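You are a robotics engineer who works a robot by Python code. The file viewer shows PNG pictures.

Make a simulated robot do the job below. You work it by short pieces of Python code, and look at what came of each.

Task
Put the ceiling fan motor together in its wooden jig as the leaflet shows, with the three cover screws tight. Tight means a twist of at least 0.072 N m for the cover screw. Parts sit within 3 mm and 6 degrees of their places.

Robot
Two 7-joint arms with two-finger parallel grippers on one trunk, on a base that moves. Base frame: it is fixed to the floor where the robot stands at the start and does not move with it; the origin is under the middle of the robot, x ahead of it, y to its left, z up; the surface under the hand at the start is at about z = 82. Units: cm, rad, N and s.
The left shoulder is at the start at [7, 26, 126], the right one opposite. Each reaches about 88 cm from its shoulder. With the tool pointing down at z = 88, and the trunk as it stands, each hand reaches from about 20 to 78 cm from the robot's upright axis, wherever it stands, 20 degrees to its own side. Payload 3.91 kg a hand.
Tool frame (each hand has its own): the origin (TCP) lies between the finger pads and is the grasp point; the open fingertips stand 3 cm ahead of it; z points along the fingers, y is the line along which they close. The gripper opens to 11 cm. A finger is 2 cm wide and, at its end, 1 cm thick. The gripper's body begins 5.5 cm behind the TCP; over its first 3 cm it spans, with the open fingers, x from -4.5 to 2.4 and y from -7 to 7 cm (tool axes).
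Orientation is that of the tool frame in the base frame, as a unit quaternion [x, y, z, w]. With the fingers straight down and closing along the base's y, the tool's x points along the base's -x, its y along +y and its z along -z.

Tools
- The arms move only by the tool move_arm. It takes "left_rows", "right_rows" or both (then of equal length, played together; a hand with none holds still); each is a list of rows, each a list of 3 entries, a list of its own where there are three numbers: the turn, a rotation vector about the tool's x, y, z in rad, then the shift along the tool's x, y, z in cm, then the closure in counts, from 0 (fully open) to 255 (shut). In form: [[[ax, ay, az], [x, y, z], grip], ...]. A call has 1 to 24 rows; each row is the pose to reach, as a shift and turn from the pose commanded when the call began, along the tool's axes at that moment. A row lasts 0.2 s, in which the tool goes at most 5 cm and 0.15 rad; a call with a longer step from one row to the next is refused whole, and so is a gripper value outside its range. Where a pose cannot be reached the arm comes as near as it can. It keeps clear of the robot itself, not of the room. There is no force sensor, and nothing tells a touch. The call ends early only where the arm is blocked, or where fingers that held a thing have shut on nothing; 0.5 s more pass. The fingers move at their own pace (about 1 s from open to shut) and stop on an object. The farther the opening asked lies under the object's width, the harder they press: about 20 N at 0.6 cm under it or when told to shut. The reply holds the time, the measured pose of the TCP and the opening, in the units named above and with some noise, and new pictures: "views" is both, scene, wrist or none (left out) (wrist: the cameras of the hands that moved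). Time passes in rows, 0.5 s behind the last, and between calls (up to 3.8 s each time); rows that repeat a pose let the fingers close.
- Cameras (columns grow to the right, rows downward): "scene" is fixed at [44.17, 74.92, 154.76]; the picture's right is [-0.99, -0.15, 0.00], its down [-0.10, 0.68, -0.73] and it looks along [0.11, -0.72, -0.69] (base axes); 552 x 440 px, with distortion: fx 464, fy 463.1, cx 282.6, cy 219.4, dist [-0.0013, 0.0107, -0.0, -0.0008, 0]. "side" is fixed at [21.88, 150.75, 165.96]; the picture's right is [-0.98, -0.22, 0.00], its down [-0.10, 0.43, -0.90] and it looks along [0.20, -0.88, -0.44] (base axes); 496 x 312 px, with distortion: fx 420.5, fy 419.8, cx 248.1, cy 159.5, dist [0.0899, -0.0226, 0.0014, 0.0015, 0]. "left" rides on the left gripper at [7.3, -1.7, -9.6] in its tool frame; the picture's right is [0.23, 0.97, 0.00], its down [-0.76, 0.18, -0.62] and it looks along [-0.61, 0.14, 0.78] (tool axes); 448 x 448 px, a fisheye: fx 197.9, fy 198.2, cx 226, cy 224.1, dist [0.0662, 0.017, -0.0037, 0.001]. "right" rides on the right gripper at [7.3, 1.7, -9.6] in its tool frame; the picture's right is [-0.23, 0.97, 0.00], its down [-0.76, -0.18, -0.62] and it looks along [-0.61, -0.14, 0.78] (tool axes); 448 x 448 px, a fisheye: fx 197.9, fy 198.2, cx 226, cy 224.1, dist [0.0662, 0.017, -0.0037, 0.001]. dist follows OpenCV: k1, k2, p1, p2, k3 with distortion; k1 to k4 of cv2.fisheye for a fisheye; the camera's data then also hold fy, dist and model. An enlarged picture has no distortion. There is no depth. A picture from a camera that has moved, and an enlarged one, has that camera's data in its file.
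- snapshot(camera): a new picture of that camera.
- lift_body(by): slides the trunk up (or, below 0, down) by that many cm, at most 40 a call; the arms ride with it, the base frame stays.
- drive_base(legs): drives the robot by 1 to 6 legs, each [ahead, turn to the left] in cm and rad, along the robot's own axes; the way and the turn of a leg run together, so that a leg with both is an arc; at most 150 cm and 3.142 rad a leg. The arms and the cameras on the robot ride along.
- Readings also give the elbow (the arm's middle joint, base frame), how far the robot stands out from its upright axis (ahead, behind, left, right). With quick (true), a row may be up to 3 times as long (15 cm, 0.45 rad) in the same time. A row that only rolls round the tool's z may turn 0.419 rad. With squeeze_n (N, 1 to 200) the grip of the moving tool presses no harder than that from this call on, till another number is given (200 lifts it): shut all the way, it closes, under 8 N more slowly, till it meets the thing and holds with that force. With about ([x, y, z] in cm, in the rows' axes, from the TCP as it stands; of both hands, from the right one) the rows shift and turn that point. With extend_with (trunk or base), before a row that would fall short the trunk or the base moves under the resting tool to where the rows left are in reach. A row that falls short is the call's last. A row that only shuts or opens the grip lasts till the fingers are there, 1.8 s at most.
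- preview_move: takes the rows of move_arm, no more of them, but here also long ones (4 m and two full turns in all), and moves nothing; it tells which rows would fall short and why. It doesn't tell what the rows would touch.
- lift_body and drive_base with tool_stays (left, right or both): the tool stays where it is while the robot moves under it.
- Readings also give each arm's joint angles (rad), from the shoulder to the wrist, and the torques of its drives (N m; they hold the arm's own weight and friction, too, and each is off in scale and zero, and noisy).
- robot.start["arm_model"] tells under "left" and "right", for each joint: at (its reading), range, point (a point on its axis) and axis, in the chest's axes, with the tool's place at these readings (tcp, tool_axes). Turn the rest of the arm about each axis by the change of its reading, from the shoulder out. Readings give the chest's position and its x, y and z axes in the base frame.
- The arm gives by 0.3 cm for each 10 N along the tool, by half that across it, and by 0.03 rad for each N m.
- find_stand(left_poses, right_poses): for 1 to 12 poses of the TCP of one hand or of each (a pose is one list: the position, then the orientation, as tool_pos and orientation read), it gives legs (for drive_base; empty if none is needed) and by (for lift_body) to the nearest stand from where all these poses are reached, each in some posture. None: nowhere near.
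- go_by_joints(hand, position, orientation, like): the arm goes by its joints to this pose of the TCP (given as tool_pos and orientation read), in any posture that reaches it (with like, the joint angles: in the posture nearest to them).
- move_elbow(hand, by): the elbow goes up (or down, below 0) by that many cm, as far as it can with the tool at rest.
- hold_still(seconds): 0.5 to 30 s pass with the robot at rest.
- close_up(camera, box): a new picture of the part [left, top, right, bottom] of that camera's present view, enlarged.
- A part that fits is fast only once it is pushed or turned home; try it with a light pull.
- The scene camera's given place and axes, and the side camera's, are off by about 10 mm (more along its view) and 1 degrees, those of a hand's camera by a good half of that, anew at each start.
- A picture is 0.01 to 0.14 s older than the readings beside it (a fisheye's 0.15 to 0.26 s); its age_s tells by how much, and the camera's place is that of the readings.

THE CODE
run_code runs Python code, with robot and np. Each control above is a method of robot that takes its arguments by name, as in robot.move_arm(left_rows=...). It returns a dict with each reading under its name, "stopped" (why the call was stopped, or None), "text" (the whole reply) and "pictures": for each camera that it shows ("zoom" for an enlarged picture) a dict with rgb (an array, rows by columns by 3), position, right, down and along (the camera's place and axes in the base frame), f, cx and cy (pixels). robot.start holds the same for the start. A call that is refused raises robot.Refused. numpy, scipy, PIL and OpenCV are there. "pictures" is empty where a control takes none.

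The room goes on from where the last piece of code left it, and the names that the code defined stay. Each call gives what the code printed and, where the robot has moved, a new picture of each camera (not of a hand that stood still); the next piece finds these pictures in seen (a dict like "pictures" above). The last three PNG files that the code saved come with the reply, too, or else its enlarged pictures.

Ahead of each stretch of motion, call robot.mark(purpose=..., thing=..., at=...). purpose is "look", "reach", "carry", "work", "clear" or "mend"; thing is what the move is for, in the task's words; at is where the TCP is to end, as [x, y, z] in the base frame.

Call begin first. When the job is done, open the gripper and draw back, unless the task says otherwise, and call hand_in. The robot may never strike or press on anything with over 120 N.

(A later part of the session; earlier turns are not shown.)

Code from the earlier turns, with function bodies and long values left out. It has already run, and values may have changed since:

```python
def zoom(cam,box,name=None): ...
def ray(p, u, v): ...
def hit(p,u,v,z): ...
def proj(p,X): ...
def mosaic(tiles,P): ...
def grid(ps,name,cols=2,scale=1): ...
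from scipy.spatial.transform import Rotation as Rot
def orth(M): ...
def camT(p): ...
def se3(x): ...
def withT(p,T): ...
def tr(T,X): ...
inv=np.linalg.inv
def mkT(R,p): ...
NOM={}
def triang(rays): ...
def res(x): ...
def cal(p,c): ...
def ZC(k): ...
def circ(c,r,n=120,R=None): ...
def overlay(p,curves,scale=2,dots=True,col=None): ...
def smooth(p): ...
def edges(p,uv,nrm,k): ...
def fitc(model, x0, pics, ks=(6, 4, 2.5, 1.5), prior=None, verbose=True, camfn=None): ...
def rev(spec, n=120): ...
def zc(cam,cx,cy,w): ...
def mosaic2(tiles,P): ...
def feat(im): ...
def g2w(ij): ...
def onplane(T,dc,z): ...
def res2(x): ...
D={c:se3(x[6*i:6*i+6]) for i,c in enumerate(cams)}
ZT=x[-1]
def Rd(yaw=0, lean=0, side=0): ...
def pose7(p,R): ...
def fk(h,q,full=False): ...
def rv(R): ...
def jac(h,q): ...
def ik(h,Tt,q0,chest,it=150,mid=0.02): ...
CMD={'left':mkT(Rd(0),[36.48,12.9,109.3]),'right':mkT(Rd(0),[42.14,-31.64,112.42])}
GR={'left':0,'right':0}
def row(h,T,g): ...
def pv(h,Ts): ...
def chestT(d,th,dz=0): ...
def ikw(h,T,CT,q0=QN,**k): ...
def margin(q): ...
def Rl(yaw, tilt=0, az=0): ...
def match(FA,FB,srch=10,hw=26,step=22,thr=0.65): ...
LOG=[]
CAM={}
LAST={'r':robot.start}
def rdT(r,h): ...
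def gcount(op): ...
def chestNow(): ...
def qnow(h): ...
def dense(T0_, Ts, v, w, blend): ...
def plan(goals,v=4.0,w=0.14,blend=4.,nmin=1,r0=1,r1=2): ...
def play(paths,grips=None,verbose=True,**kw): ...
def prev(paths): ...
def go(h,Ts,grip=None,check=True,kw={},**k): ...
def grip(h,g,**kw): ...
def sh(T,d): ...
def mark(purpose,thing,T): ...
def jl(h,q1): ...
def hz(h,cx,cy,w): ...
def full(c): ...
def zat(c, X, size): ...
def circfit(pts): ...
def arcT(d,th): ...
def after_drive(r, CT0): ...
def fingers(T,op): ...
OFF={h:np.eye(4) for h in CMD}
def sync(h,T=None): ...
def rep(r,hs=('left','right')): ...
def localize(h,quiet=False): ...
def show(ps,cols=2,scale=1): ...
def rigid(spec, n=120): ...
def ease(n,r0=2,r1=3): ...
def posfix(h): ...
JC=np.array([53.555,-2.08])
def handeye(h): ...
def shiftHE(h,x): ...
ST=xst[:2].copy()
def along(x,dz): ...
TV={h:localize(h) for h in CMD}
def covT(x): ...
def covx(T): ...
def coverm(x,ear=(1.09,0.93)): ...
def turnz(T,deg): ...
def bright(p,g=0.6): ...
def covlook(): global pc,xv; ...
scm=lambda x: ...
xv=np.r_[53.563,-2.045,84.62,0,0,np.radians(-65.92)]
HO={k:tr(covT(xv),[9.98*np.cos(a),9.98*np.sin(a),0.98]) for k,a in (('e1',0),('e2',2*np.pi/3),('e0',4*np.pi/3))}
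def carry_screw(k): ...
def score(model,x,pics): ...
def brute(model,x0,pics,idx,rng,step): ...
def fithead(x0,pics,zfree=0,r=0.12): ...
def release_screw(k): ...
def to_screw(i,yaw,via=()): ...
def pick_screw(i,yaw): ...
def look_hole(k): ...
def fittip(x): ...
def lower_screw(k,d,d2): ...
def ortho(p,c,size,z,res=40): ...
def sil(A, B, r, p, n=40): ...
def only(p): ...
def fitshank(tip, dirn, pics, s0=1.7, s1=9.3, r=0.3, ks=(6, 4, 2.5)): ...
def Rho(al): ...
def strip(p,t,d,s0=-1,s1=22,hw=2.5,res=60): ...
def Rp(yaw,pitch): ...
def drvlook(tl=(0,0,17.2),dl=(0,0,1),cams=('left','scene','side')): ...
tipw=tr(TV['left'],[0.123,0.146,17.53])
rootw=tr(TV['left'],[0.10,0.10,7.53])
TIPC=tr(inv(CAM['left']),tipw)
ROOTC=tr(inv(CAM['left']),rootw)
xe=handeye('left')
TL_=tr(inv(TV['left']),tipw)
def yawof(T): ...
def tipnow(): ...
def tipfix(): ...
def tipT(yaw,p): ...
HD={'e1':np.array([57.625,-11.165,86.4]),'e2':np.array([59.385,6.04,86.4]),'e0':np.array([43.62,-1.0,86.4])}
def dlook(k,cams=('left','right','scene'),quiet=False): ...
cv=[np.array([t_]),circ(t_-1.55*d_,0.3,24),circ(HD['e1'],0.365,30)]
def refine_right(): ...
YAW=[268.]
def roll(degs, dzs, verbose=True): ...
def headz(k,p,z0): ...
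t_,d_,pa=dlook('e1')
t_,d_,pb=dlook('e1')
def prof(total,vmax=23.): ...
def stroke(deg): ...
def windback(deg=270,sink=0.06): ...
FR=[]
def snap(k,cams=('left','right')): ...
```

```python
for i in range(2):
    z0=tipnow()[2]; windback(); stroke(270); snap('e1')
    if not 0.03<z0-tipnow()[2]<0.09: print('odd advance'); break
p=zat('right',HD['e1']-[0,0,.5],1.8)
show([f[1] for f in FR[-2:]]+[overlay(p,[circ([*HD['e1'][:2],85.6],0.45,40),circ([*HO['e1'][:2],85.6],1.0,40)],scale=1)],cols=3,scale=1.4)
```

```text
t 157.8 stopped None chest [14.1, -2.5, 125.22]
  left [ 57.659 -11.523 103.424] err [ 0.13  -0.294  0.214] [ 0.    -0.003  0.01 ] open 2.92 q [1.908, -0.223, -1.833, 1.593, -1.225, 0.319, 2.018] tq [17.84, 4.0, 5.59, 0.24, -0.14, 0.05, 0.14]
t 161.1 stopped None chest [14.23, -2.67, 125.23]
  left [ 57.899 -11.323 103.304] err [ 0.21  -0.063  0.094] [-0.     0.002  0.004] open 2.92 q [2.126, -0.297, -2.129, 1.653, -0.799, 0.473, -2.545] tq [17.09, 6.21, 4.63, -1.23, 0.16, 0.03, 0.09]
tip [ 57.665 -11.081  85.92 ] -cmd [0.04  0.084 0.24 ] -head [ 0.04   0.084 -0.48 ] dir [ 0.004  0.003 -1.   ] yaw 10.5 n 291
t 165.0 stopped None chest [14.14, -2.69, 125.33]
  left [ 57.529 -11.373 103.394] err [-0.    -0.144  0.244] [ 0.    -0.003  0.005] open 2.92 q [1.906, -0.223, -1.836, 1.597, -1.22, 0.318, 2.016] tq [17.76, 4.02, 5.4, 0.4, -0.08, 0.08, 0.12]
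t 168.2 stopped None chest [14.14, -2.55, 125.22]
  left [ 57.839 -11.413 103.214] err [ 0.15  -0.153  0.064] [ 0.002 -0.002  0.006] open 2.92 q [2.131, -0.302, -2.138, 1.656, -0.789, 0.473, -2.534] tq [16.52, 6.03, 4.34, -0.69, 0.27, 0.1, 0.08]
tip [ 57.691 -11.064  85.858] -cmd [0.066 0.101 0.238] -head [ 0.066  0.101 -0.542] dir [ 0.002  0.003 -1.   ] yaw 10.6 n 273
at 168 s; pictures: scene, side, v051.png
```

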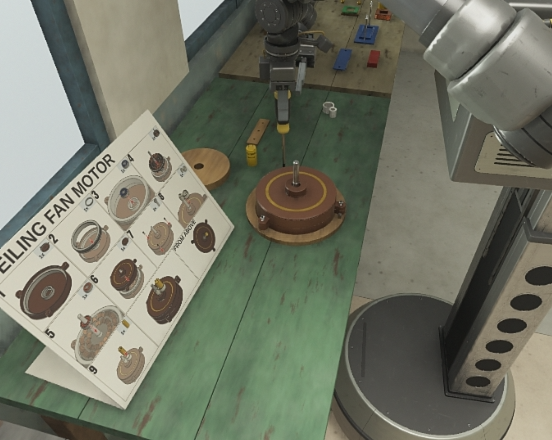

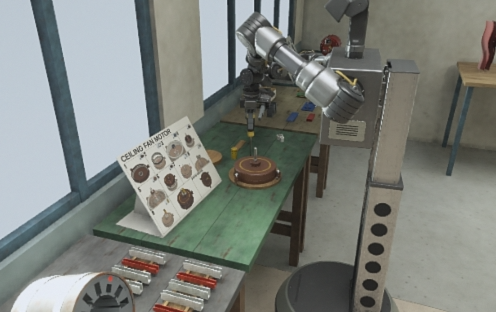

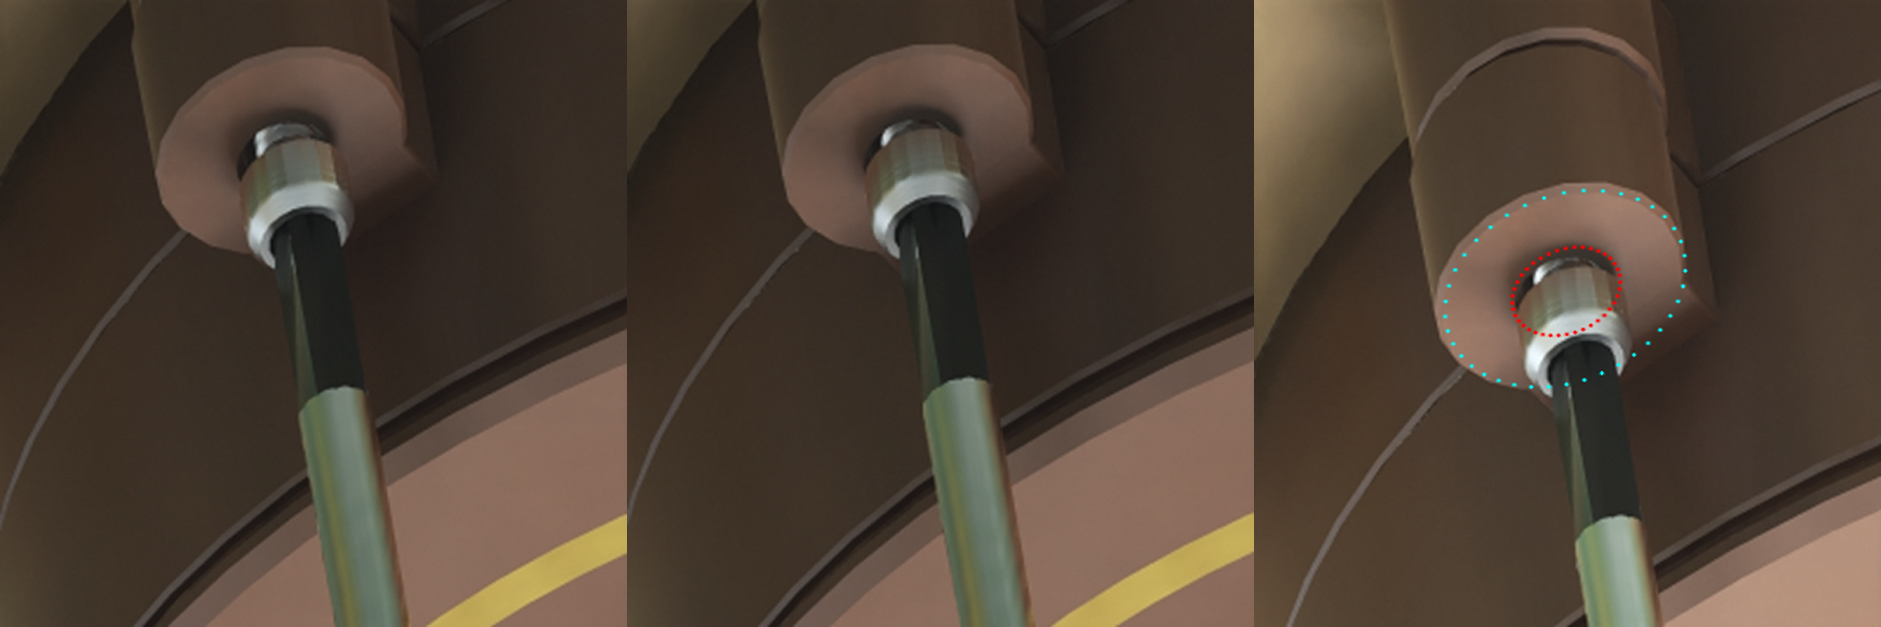

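```python
for i in range(2):
    z0=tipnow()[2]; windback(); stroke(270); snap('e1')
    print('true tip in tool',tr(inv(TV['left']),[*HD['e1'][:2],tipnow()[2]]))
    if not 0.045<z0-tipnow()[2]<0.09: print('odd advance'); break
p=zat('right',HD['e1']-[0,0,.5],1.8)
show([FR[-1][0],FR[-1][1],overlay(p,[circ([*HD['e1'][:2],85.6],0.45,20),circ([*HO['e1'][:2],85.6],1.0,40)],scale=1)],cols=3,scale=1.4)
```

```text
t 172.4 stopped None chest [14.1, -2.55, 125.24]
  left [ 57.639 -11.403 103.234] err [ 0.11  -0.174  0.144] [-0.004 -0.002  0.005] open 2.92 q [1.918, -0.223, -1.85, 1.606, -1.199, 0.321, 2.026] tq [17.83, 5.03, 5.59, 0.62, -0.29, 0.21, 0.16]
t 175.6 stopped None chest [14.13, -2.57, 125.34]
  left [ 57.909 -11.503 103.224] err [ 0.22  -0.243  0.134] [0.004 0.    0.012] open 2.92 q [2.103, -0.295, -2.107, 1.641, -0.843, 0.464, -2.555] tq [15.96, 6.71, 4.4, -1.08, 0.39, -0.04, 0.06]
tip [ 57.692 -11.058  85.798] -cmd [0.067 0.107 0.238] -head [ 0.067  0.107 -0.602] dir [-0.003  0.01  -1.   ] yaw 10.5 n 275
true tip in tool [ 0.132  0.012 17.529]
t 179.4 stopped None chest [14.14, -2.66, 125.13]
  left [ 57.589 -11.533 103.174] err [ 0.06  -0.304  0.144] [-0.003 -0.003  0.002] open 2.92 q [1.894, -0.216, -1.815, 1.597, -1.243, 0.304, 2.007] tq [17.52, 4.88, 5.65, 0.65, -0.13, 0.03, 0.08]
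t 182.4 stopped None chest [14.08, -2.74, 125.23]
  left [ 57.919 -11.493 103.114] err [ 0.23  -0.233  0.084] [0.008 0.005 0.01 ] open 2.92 q [2.108, -0.3, -2.119, 1.635, -0.827, 0.476, -2.555] tq [17.14, 6.2, 4.41, -0.99, 0.29, -0.24, 0.07]
tip [ 57.697 -11.042  85.744] -cmd [0.072 0.123 0.244] -head [ 0.072  0.123 -0.656] dir [-0.008  0.006 -1.   ] yaw 13.6 n 267
true tip in tool [ 0.146  0.002 17.53 ]
at 182 s; pictures: scene, side, v052.png
```

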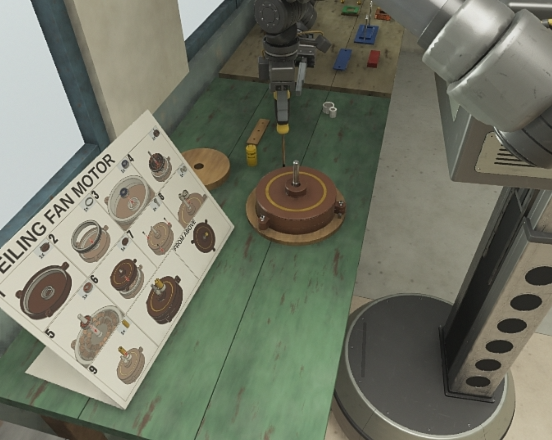

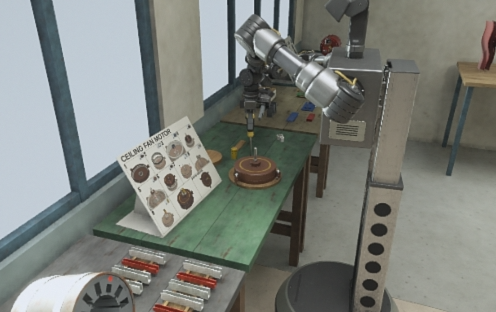

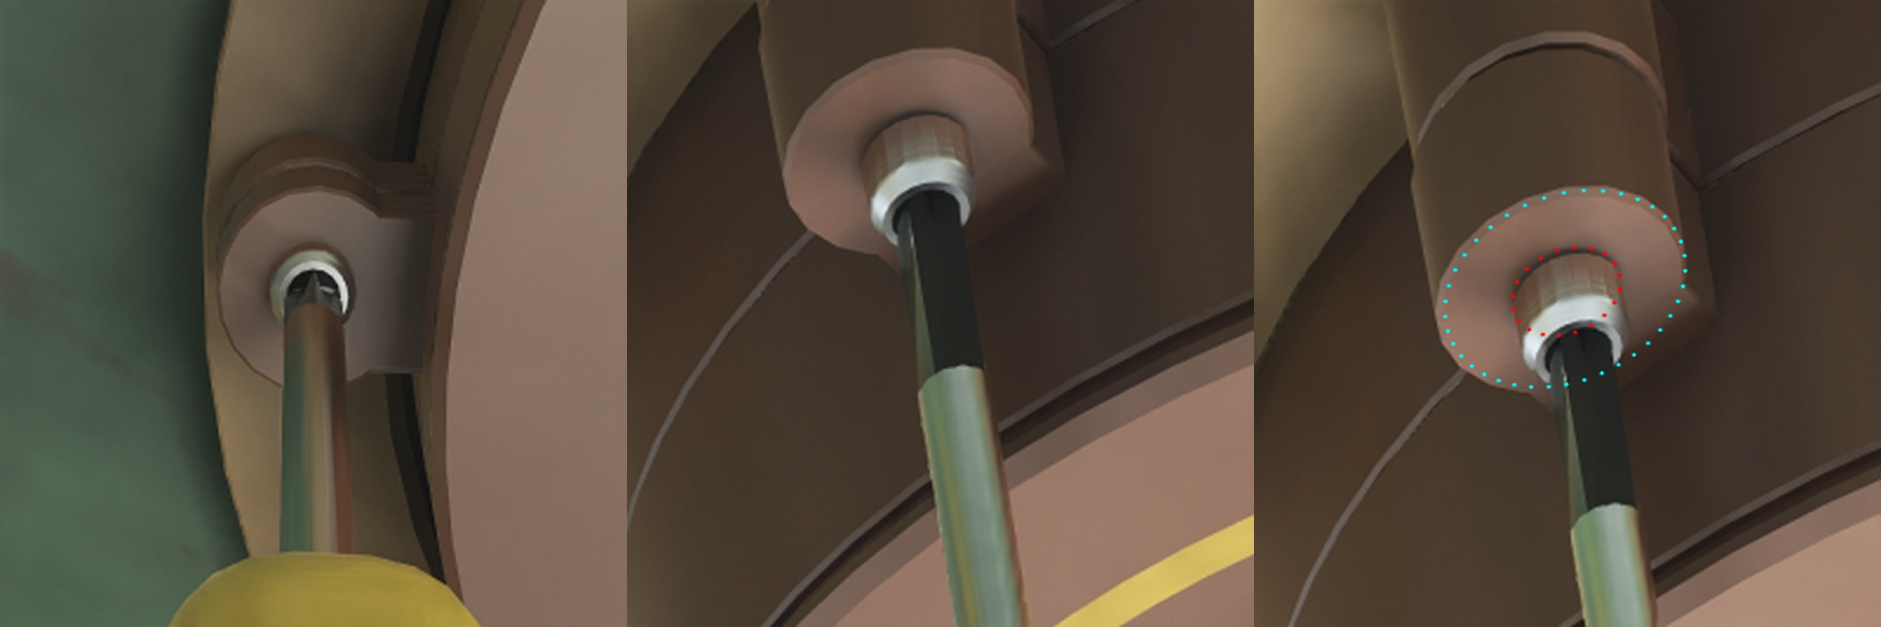

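```python
windback(sink=0.17)
TQ=[]
def tq7(): return LAST['r']['left_joint torques'][6]
def step(k,deg):
    a=prof(-deg,15); a.append(a[-1]); roll(a,[0]*len(a)); snap(k); TQ.append((k,YAW[0],tq7(),tipnow()[2]))
    print('   TQ',TQ[-1],'true tip',tr(inv(TV['left']),[*HD[k][:2],tipnow()[2]]))
n0=len(FR)
for i in range(6):
    z0=tipnow()[2]; step('e1',45)
    if tq7()<-0.02 or tipnow()[2]>z0+0.04: break
show([f[0] for f in FR[n0:][-3:]]+[f[1] for f in FR[n0:][-3:]],cols=min(3,len(FR)-n0),scale=1.4)
```

```text
t 186.3 stopped None chest [14.05, -2.76, 125.25]
  left [ 57.589 -11.373 103.174] err [ 0.06  -0.144  0.314] [-0.004 -0.005  0.005] open 2.92 q [1.899, -0.22, -1.829, 1.6, -1.227, 0.304, 2.014] tq [16.24, 4.32, 5.32, 0.79, -0.13, 0.11, 0.09]
t 187.8 stopped None chest [14.09, -2.76, 125.24]
  left [ 57.489 -11.393 103.134] err [-0.023 -0.25   0.274] [-0.003  0.001  0.009] open 2.92 q [1.967, -0.234, -1.918, 1.621, -1.105, 0.361, 1.276] tq [16.71, 3.98, 4.46, 0.24, -0.1, 0.14, 0.08]
tip [ 57.625 -11.304  85.736] -cmd [ 0.    -0.139  0.406] -head [ 0.    -0.139 -0.664] dir [ 0.003 -0.009 -1.   ] yaw 235.4 n 315
   TQ ('e1', np.float64(235.0), 0.08, np.float64(85.73635474377424)) true tip [ 0.161  0.026 17.529]
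t 189.0 stopped None chest [14.01, -2.78, 125.26]
  left [ 57.669 -11.203 103.104] err [ 0.109 -0.133  0.244] [-0.003  0.01   0.008] open 2.92 q [2.047, -0.26, -2.035, 1.641, -0.941, 0.426, 0.543] tq [17.04, 5.76, 3.66, -0.81, -0.26, -0.28, 0.09]
tip [ 57.529 -11.271  85.727] -cmd [-0.096 -0.106  0.397] -head [-0.096 -0.106 -0.673] dir [-0.002 -0.006 -1.   ] yaw 192.0 n 312
   TQ ('e1', np.float64(190.0), 0.09, np.float64(85.72722843533262)) true tip [ 0.162  0.022 17.529]
t 190.2 stopped None chest [14.0, -2.76, 125.21]
  left [ 57.659 -11.153 103.224] err [ 0.012 -0.101  0.364] [-0.001  0.003  0.008] open 2.92 q [2.098, -0.281, -2.1, 1.66, -0.843, 0.45, -0.199] tq [16.36, 5.62, 3.48, -0.69, -0.09, -0.21, 0.08]
tip [ 57.47  -11.176  85.715] -cmd [-0.155 -0.011  0.385] -head [-0.155 -0.011 -0.685] dir [-0.007 -0.008 -1.   ] yaw 146.8 n 303
   TQ ('e1', np.float64(145.0), 0.08, np.float64(85.71501364824678)) true tip [ 0.17   0.011 17.529]
t 191.5 stopped None chest [14.02, -2.63, 125.06]
  left [ 57.819 -11.173 103.084] err [ 0.099 -0.072  0.224] [0.002 0.006 0.007] open 2.92 q [2.084, -0.279, -2.082, 1.644, -0.876, 0.452, -1.002] tq [16.05, 5.84, 4.09, -1.04, 0.11, -0.55, 0.09]
tip [ 57.501 -11.079  85.701] -cmd [-0.124  0.086  0.371] -head [-0.124  0.086 -0.699] dir [-0.009  0.002 -1.   ] yaw 100.7 n 214
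   TQ ('e1', np.float64(100.0), 0.09, np.float64(85.70078234195852)) true tip [ 0.155 -0.001 17.529]
t 193.0 stopped None chest [14.04, -2.6, 125.06]
  left [ 57.929 -11.243 103.104] err [ 0.192 -0.056  0.244] [0.001 0.003 0.008] open 2.92 q [2.098, -0.286, -2.101, 1.646, -0.848, 0.459, -1.775] tq [15.69, 5.65, 4.27, -0.51, 0.3, -0.36, -0.01]
tip [ 57.595 -11.02   85.698] -cmd [-0.03   0.145  0.368] -head [-0.03   0.145 -0.702] dir [-0.006  0.005 -1.   ] yaw 55.4 n 236
   TQ ('e1', np.float64(55.0), -0.01, np.float64(85.69789652377298)) true tip [ 0.149 -0.002 17.529]
t 194.3 stopped None chest [14.0, -2.64, 125.01]
  left [ 57.829 -11.443 103.104] err [ 0.14  -0.183  0.244] [0.008 0.005 0.024] open 2.92 q [2.103, -0.295, -2.11, 1.635, -0.84, 0.471, -2.546] tq [16.06, 6.11, 4.45, -0.04, 0.44, -0.24, -0.36]
tip [ 57.677 -11.047  85.693] -cmd [0.052 0.118 0.363] -head [ 0.052  0.118 -0.707] dir [-0.007  0.008 -1.   ] yaw 12.2 n 272
   TQ ('e1', np.float64(10.0), -0.36, np.float64(85.69265468097815)) true tip [ 0.123  0.    17.53 ]
at 194 s; pictures: scene, side, v053.png
```

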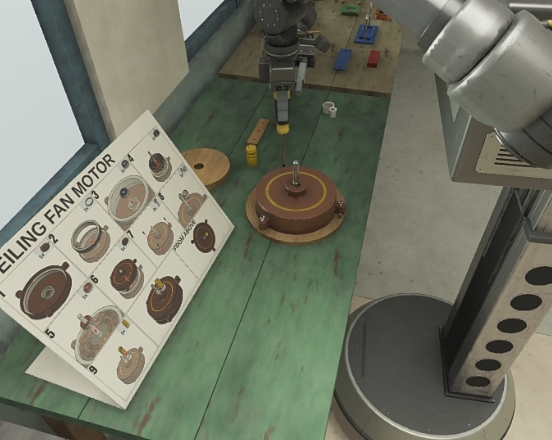

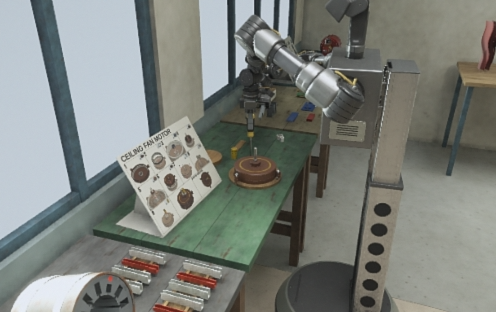

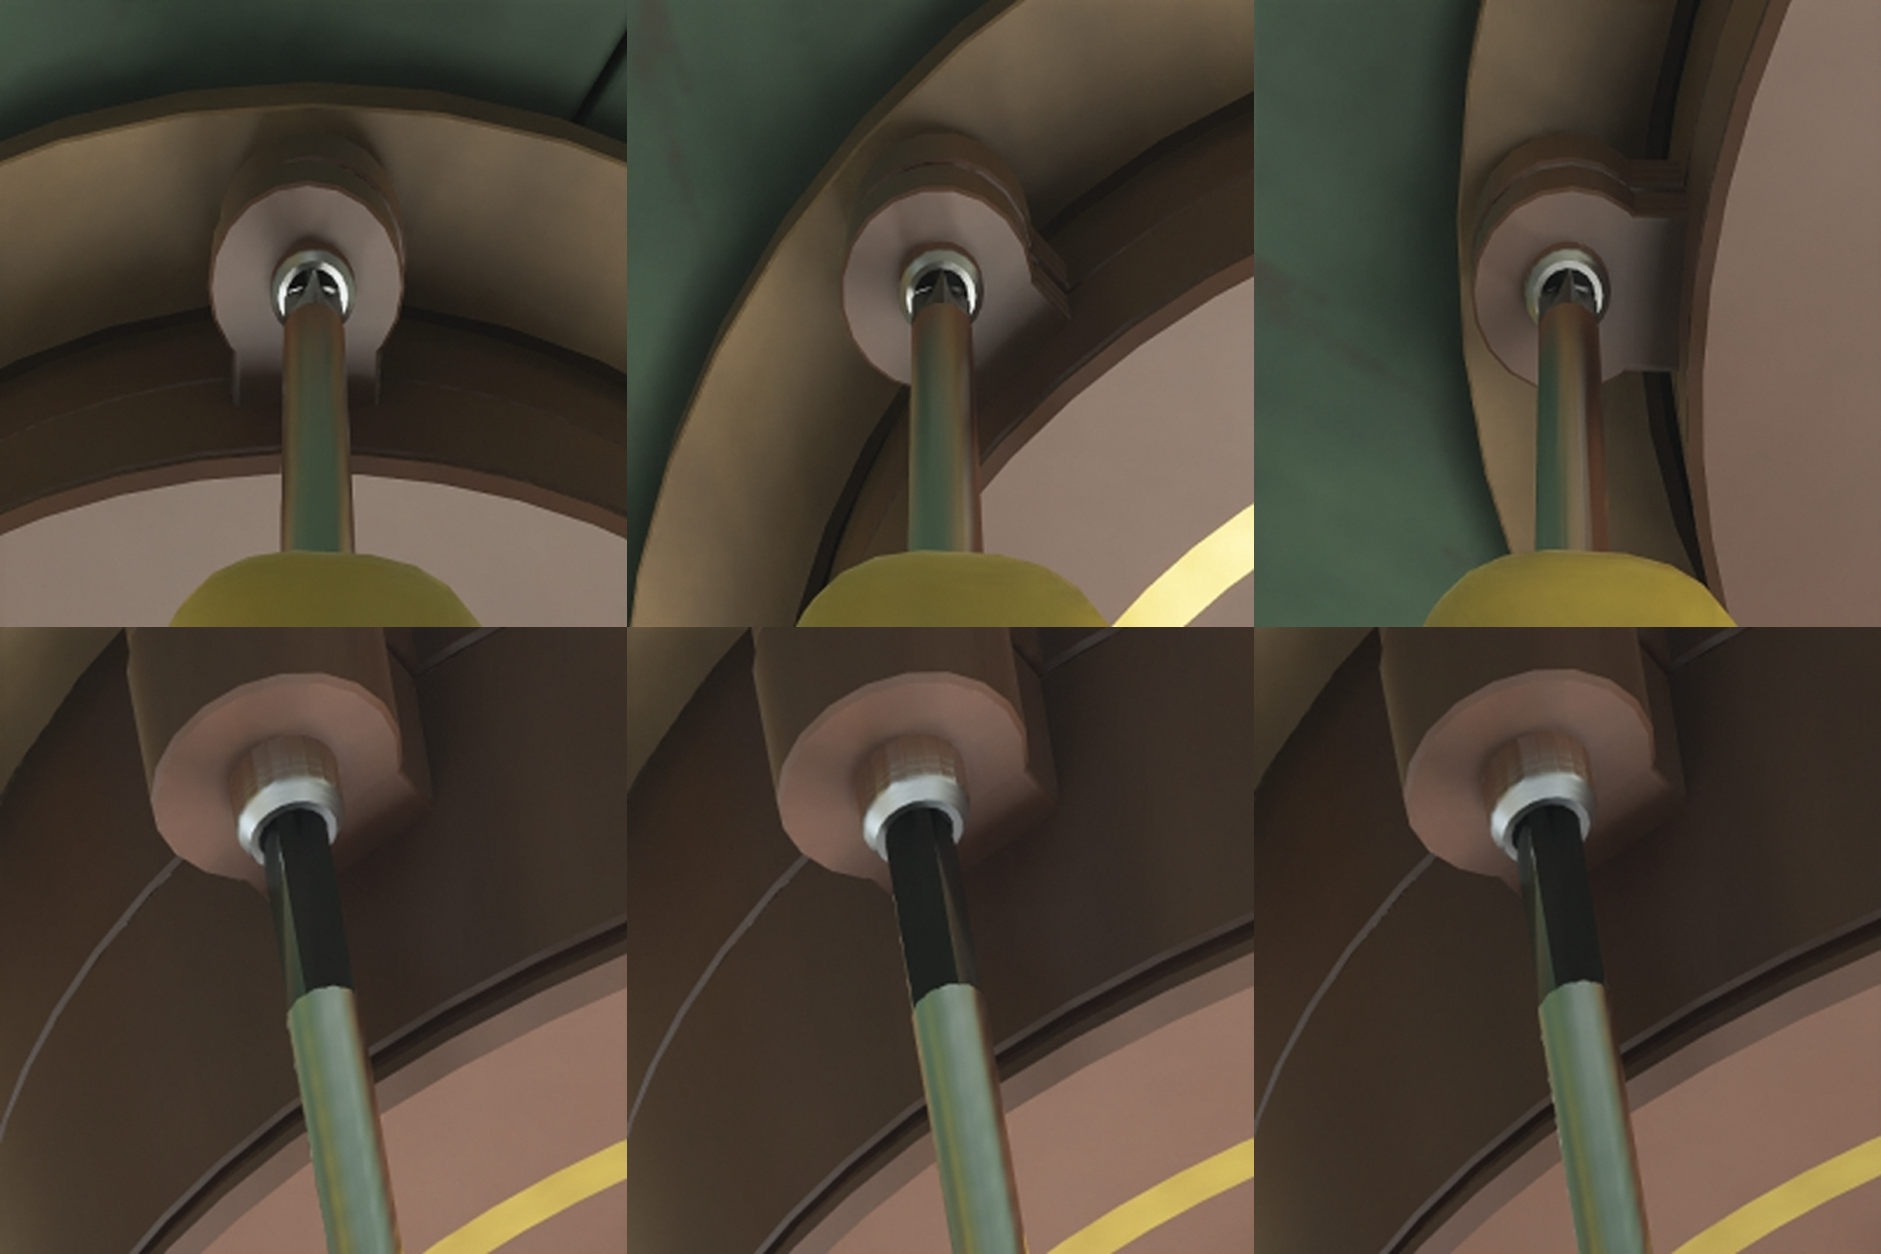

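```python
def settip(t):
    global TL_,TIPC,ROOTC
    TL_=np.array(t,float); HE=NOM['left']@D['left']; TIPC=tr(inv(HE),TL_); ROOTC=tr(inv(HE),TL_*[.5,.5,1]-[0,0,10])
settip([0.14,0.02,17.53])
def to_next(k,yaw,via=None):
    t0=tr(CMD['left'],TL_); y0=YAW[0]; t1=HD[k]+[0,0,.6]
    mark('reach','cover screw',tipT(yaw,HD[k]))
    a=np.array(prof(yaw-y0,22)); n=len(a); u=ease(n,3,3); u/=u[-1]
    A=np.r_[t0[:2],89.3]; B=np.r_[t1[:2],89.3]; M=(A+B)/2 if via is None else np.array(via,float)
    Ts=[tipT(y0,t0+[0,0,z]) for z in (.5,1.4,2.7)]+[tipT(y0+ai,(1-s)**2*A+2*s*(1-s)*M+s*s*B) for ai,s in zip(a,u)]+[tipT(yaw,t1+[0,0,z]) for z in (1.2,.35,0,0)]
    t=prev({'left':Ts}); print(t,len(Ts)); assert t.startswith('every')
    try: play({'left':Ts})
    except robot.Refused as ex:
        print('refused:',ex); play({'left':Ts},quick=True)
    YAW[0]=yaw
to_next('e2',328,via=[61.5,-3,90])
t_,d_,pa=dlook('e2',('left','scene','side'))
cv=[np.array([t_]),circ(t_-1.55*d_,0.3,24),circ(HD['e2'],0.365,30)]
show([overlay(q,cv,scale=1.4) for q in pa]+[overlay(zat('right',HD['e1']-[0,0,.5],1.8),[],scale=1.4)],cols=2)
```

```text
left hand would fall short: row 12, 13, 14, 15, 16, 17, 18, 19, 20, 21, 22, 23 (row 12: joint 3, 7 at its end (1 is at the shoulder); short by 0.7 cm and 2.601 rad; another posture of the arm reaches the last pose; with extend_with the robot looks for a place from which the rows are in reach) 23
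Traceback (most recent call last):
  File "code69", line 17, in <module>
    to_next('e2',328,via=[61.5,-3,90])
    ~~~~~~~^^^^^^^^^^^^^^^^^^^^^^^^^^^
  File "code69", line 12, in to_next
    t=prev({'left':Ts}); print(t,len(Ts)); assert t.startswith('every')
                                                  ~~~~~~~~~~~~^^^^^^^^^
AssertionError
at 194 s; pictures: scene, side
```

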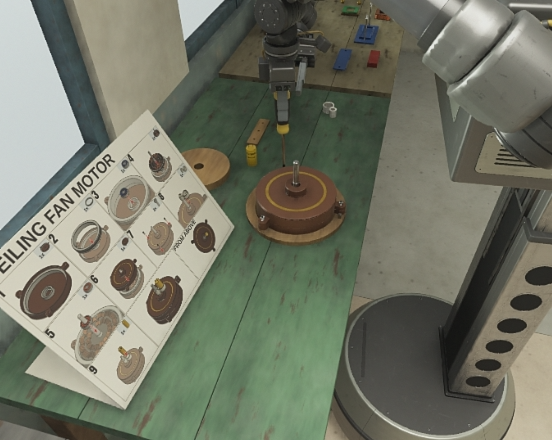

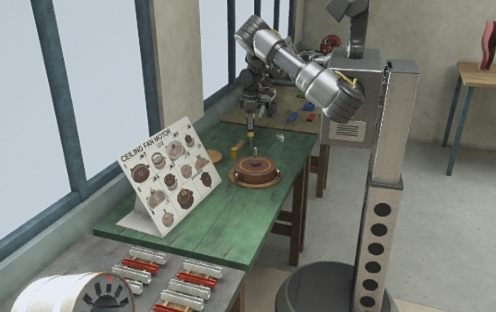

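```python
def rows_of(h,Ts,gs):
    out=[]; last=np.zeros(3)
    for T,g in zip(Ts,gs):
        r_=row(h,T,g); w=np.array(r_[0]); a=np.linalg.norm(w)
        if a>1e-6:
            w2=w*(a-2*np.pi)/a
            if np.linalg.norm(w2-last)<np.linalg.norm(w-last): w=w2
        last=w; r_[0]=[round(float(v),6) for v in w]; out.append(r_)
    return out
def play(paths,grips=None,verbose=True,**kw):
    n=len(next(iter(paths.values()))); grips=grips or {}
    G={h:(grips[h] if isinstance(grips.get(h),list) else [grips.get(h,GR[h])]*n) for h in paths}
    nch=(n+23)//24; cuts=np.linspace(0,n,nch+1).round().astype(int)
    for a,b in zip(cuts[:-1],cuts[1:]):
        r=robot.move_arm(**{h+'_rows':rows_of(h,paths[h][a:b],G[h][a:b]) for h in paths},**kw)
        for h in paths: CMD[h]=paths[h][b-1].copy(); GR[h]=G[h][b-1]
        LAST['r']=r
        if r['stopped']:
            rep(r,tuple(paths)); raise RuntimeError('stopped: %s'%r['stopped'])
    if verbose: rep(r,tuple(paths))
    return r
def prev(paths):
    n=len(next(iter(paths.values()))); idx=np.unique(np.linspace(0,n-1,min(n,24)).round().astype(int))
    return robot.preview_move(**{h+'_rows':rows_of(h,[paths[h][i] for i in idx],[GR[h]]*len(idx)) for h in paths})['text']
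to_next('e2',328,via=[61.5,-3,90])
t_,d_,pa=dlook('e2',('left','scene','side'))
cv=[np.array([t_]),circ(t_-1.55*d_,0.3,24),circ(HD['e2'],0.365,30)]
show([overlay(q,cv,scale=1.4) for q in pa]+[overlay(zat('right',HD['e1']-[0,0,.5],1.8),[],scale=1.4)],cols=2)
```

```text
every row is in reach 23
refused: row 4 steps farther than a row can; nothing moved
t 199.3 stopped None chest [14.12, -2.65, 125.17]
  left [ 59.529   5.647 104.444] err [ 0.036 -0.302 -0.086] [ 0.001 -0.002  0.004] open 2.92 q [1.963, 0.218, -1.908, 1.984, -1.194, 0.253, 2.77] tq [21.2, 2.49, 7.04, 0.17, -0.06, 0.13, 0.08]
tip [59.408  6.067 87.032] -cmd [0.023 0.027 0.032] -head [0.023 0.027 0.632] dir [-0.003  0.006 -1.   ] yaw 328.2 n 294
at 199 s; pictures: scene, left, side, v054.png
```

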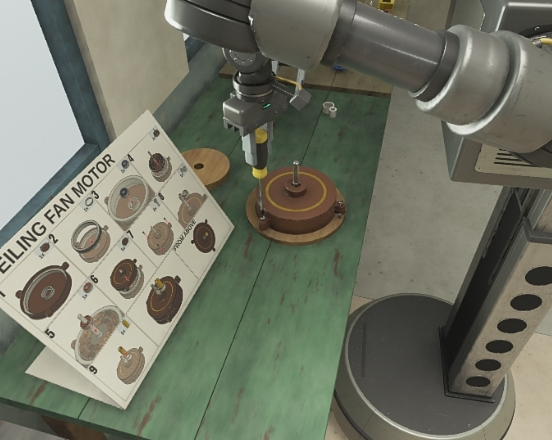

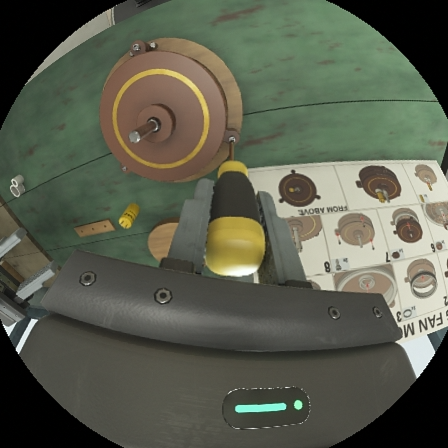

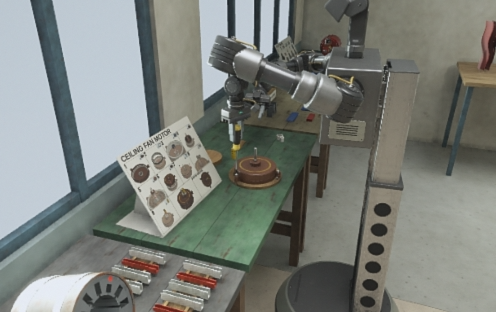

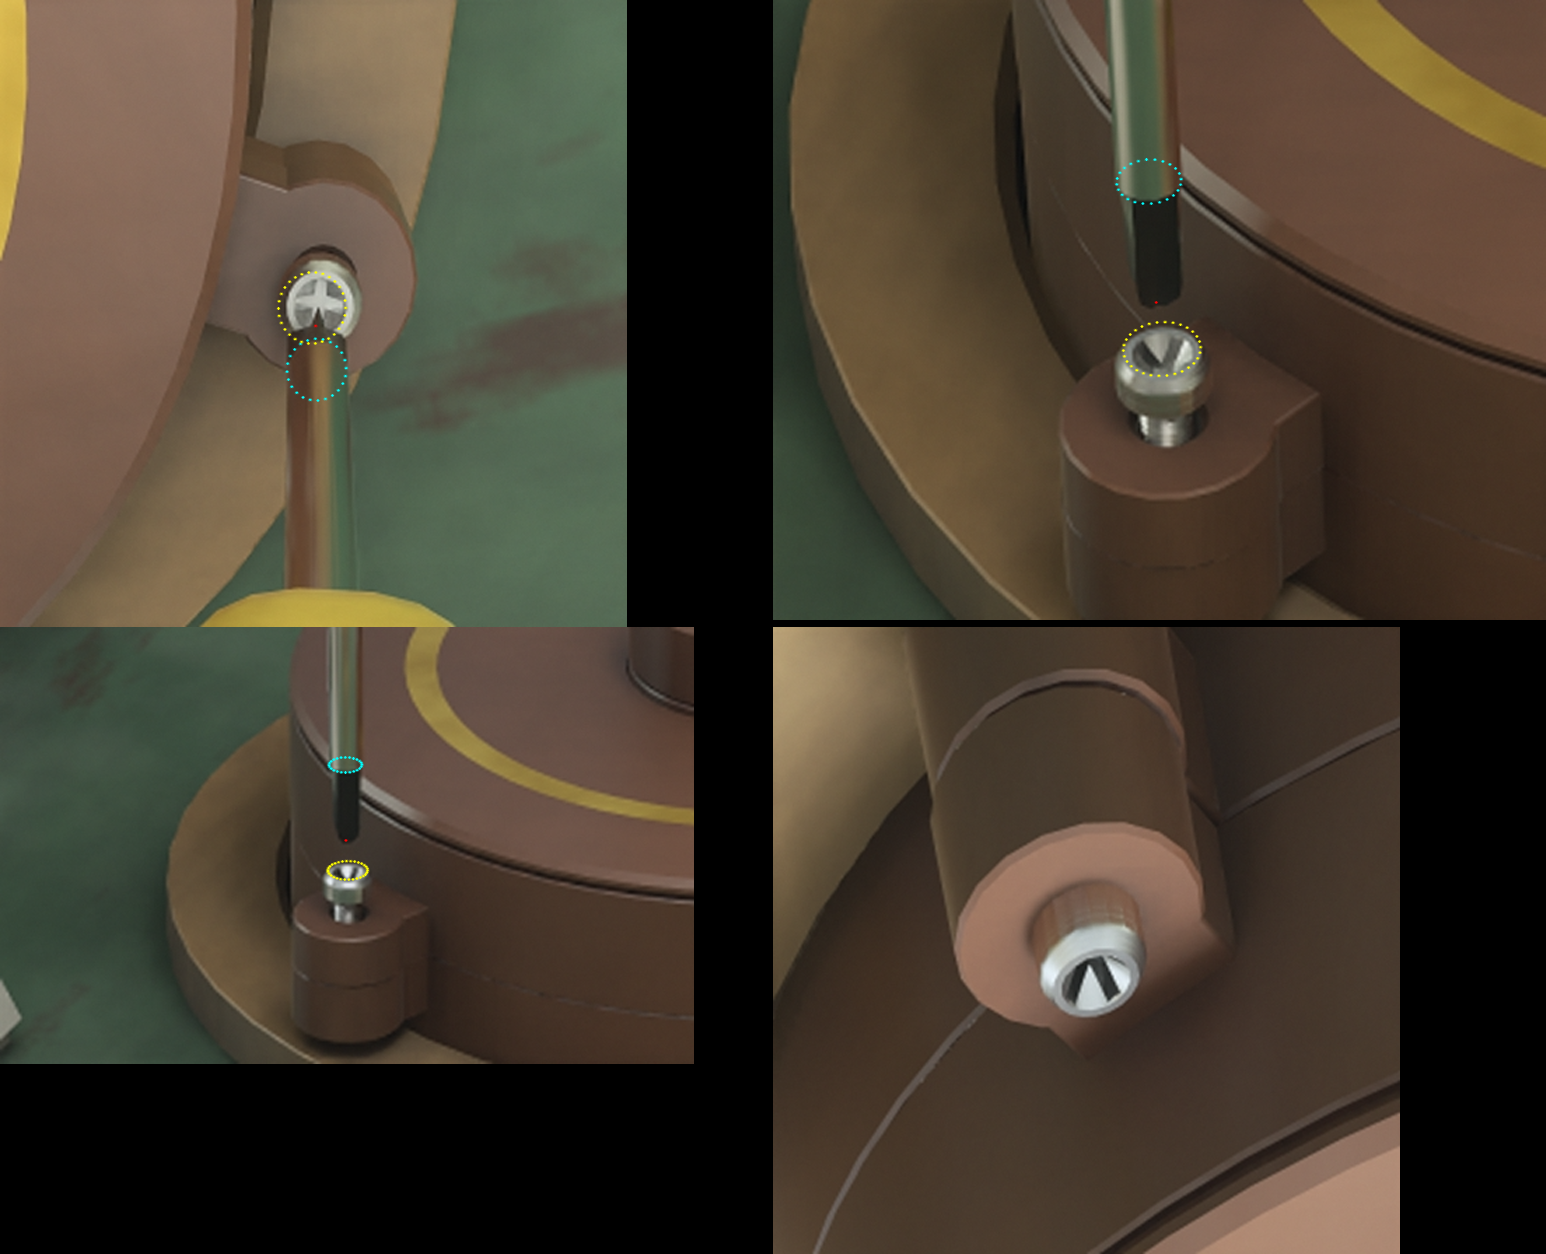

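```python
oe1=ortho(zat('right',HD['e1']-[0,0,.4],1.5),HD['e1'][:2],(1.6,1.6),86.0,res=280)
HD['e2'][:2]=[59.405,6.075]; tipfix()
mark('work','cover screw',tipT(320,HD['e2']-[0,0,.7]))
CAMS={'e2':('left','scene'),'e0':('left','scene'),'e1':('left','right')}
def snap(k):
    t_,d_,pa=dlook(k,CAMS[k]); FR.append(pa); print('   true tip',tr(inv(TV['left']),[*HD[k][:2],t_[2]]),'tq7',tq7()); return t_
_rep=rep
def rep(r,hs=('left','right')):
    if QUIET[0] and not r['stopped']: LAST['r']=r
    else: _rep(r,hs)
QUIET=[True]
n0=len(FR)
roll([0,-2,-5,-8,-8],[-.4,-.75,-1.0,-1.2,-1.2]); snap('e2')
assert abs(tipnow()[2]-86.1)<0.06
z0=tipnow()[2]; stroke(295); snap('e2'); assert 0.045<z0-tipnow()[2]<0.09
for i in range(2):
    z0=tipnow()[2]; windback(); stroke(270); snap('e2')
    if not 0.045<z0-tipnow()[2]<0.09: print('odd advance'); break
show([FR[n0][0],FR[n0][1],FR[-1][0],FR[-1][1],oe1],cols=3,scale=1.2)
```

```text
tip [59.377  6.117 86.107] -cmd [-0.031  0.05   0.275] -head [-0.028  0.042 -0.293] dir [-0.006  0.003 -1.   ] yaw 320.0 n 291
   true tip [ 0.091  0.006 17.53 ] tq7 0.14
tip [59.378  6.141 86.042] -cmd [-0.03   0.074  0.209] -head [-0.027  0.066 -0.358] dir [-0.008  0.004 -1.   ] yaw 24.9 n 291
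   true tip [ 0.143 -0.051 17.53 ] tq7 0.15
tip [59.369  6.141 85.983] -cmd [-0.038  0.075  0.211] -head [-0.036  0.066 -0.417] dir [-0.004  0.006 -1.   ] yaw 25.5 n 285
   true tip [ 0.137 -0.055 17.53 ] tq7 0.09
tip [59.361  6.142 85.92 ] -cmd [-0.047  0.076  0.208] -head [-0.044  0.067 -0.48 ] dir [-0.002  0.    -1.   ] yaw 25.0 n 287
   true tip [ 0.128 -0.06  17.53 ] tq7 0.08
at 219 s; pictures: scene, left, side, v055.png
```

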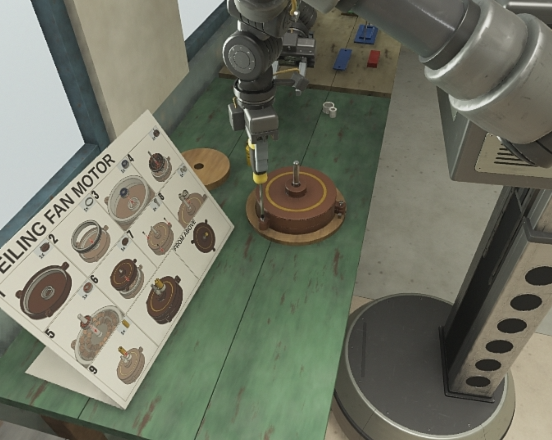

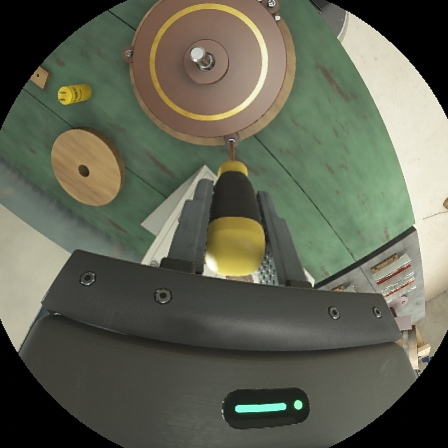

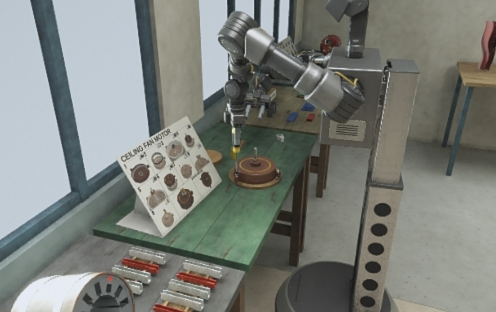

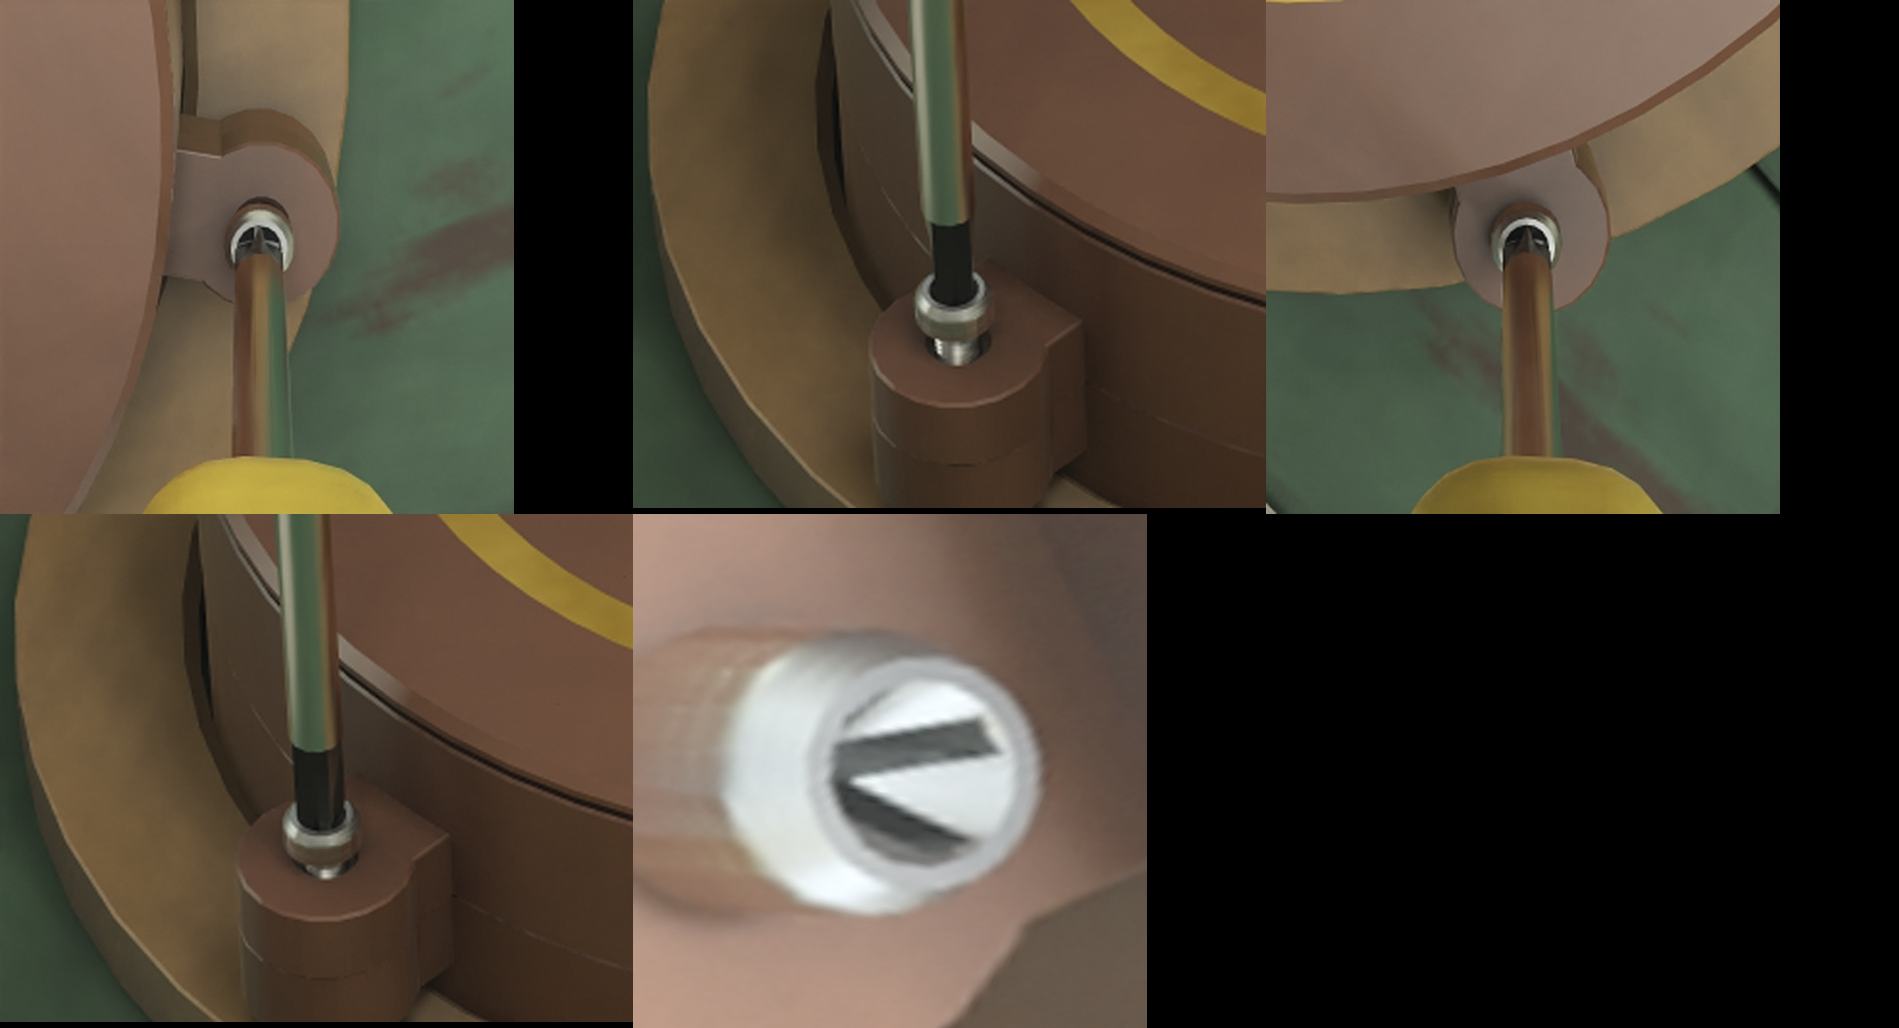

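```python
def run_down(k,n):
    for i in range(n):
        z0=tipnow()[2]; windback(); stroke(270); snap(k)
        assert 0.04<z0-tipnow()[2]<0.09 and tq7()>-0.02
def tighten(k,first):
    windback(sink=0.19); stroke(first); snap(k)
    while tq7()>-0.09:
        assert YAW[0]>15 and tipnow()[2]<85.8
        a=[-6,-14,-18,-18] if tq7()<0.04 else [-7,-19,-25,-25]
        roll(a,[0]*4); snap(k)
run_down('e2',3); tighten('e2',175)
print(YAW,LAST['r']['left_joint torques'])
show(FR[-1],scale=1.6)
```

```text
tip [59.355  6.146 85.864] -cmd [-0.053  0.08   0.212] -head [-0.05   0.071 -0.536] dir [-0.003 -0.002 -1.   ] yaw 25.3 n 286
   true tip [ 0.125 -0.066 17.53 ] tq7 0.07
tip [59.363  6.15  85.803] -cmd [-0.045  0.084  0.211] -head [-0.042  0.075 -0.597] dir [-0.003  0.002 -1.   ] yaw 24.9 n 290
   true tip [ 0.134 -0.066 17.53 ] tq7 0.15
tip [59.346  6.144 85.743] -cmd [-0.061  0.077  0.211] -head [-0.059  0.069 -0.657] dir [-0.006 -0.002 -1.   ] yaw 25.2 n 283
   true tip [ 0.116 -0.067 17.53 ] tq7 0.16
tip [59.312  6.085 85.707] -cmd [-0.095  0.019  0.365] -head [-0.093  0.01  -0.693] dir [-0.001  0.004 -1.   ] yaw 120.8 n 143
   true tip [ 0.196 -0.054 17.53 ] tq7 -0.06
tip [59.322  6.07  85.708] -cmd [-0.086  0.004  0.366] -head [-0.083 -0.005 -0.692] dir [ 0.002 -0.006 -1.   ] yaw 105.0 n 144
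   true tip [ 0.157 -0.062 17.53 ] tq7 -0.13
[np.float64(102.0)] [17.32, 1.27, 4.51, 0.99, 0.35, -0.13, -0.13]
at 248 s; pictures: scene, left, side, v056.png
```

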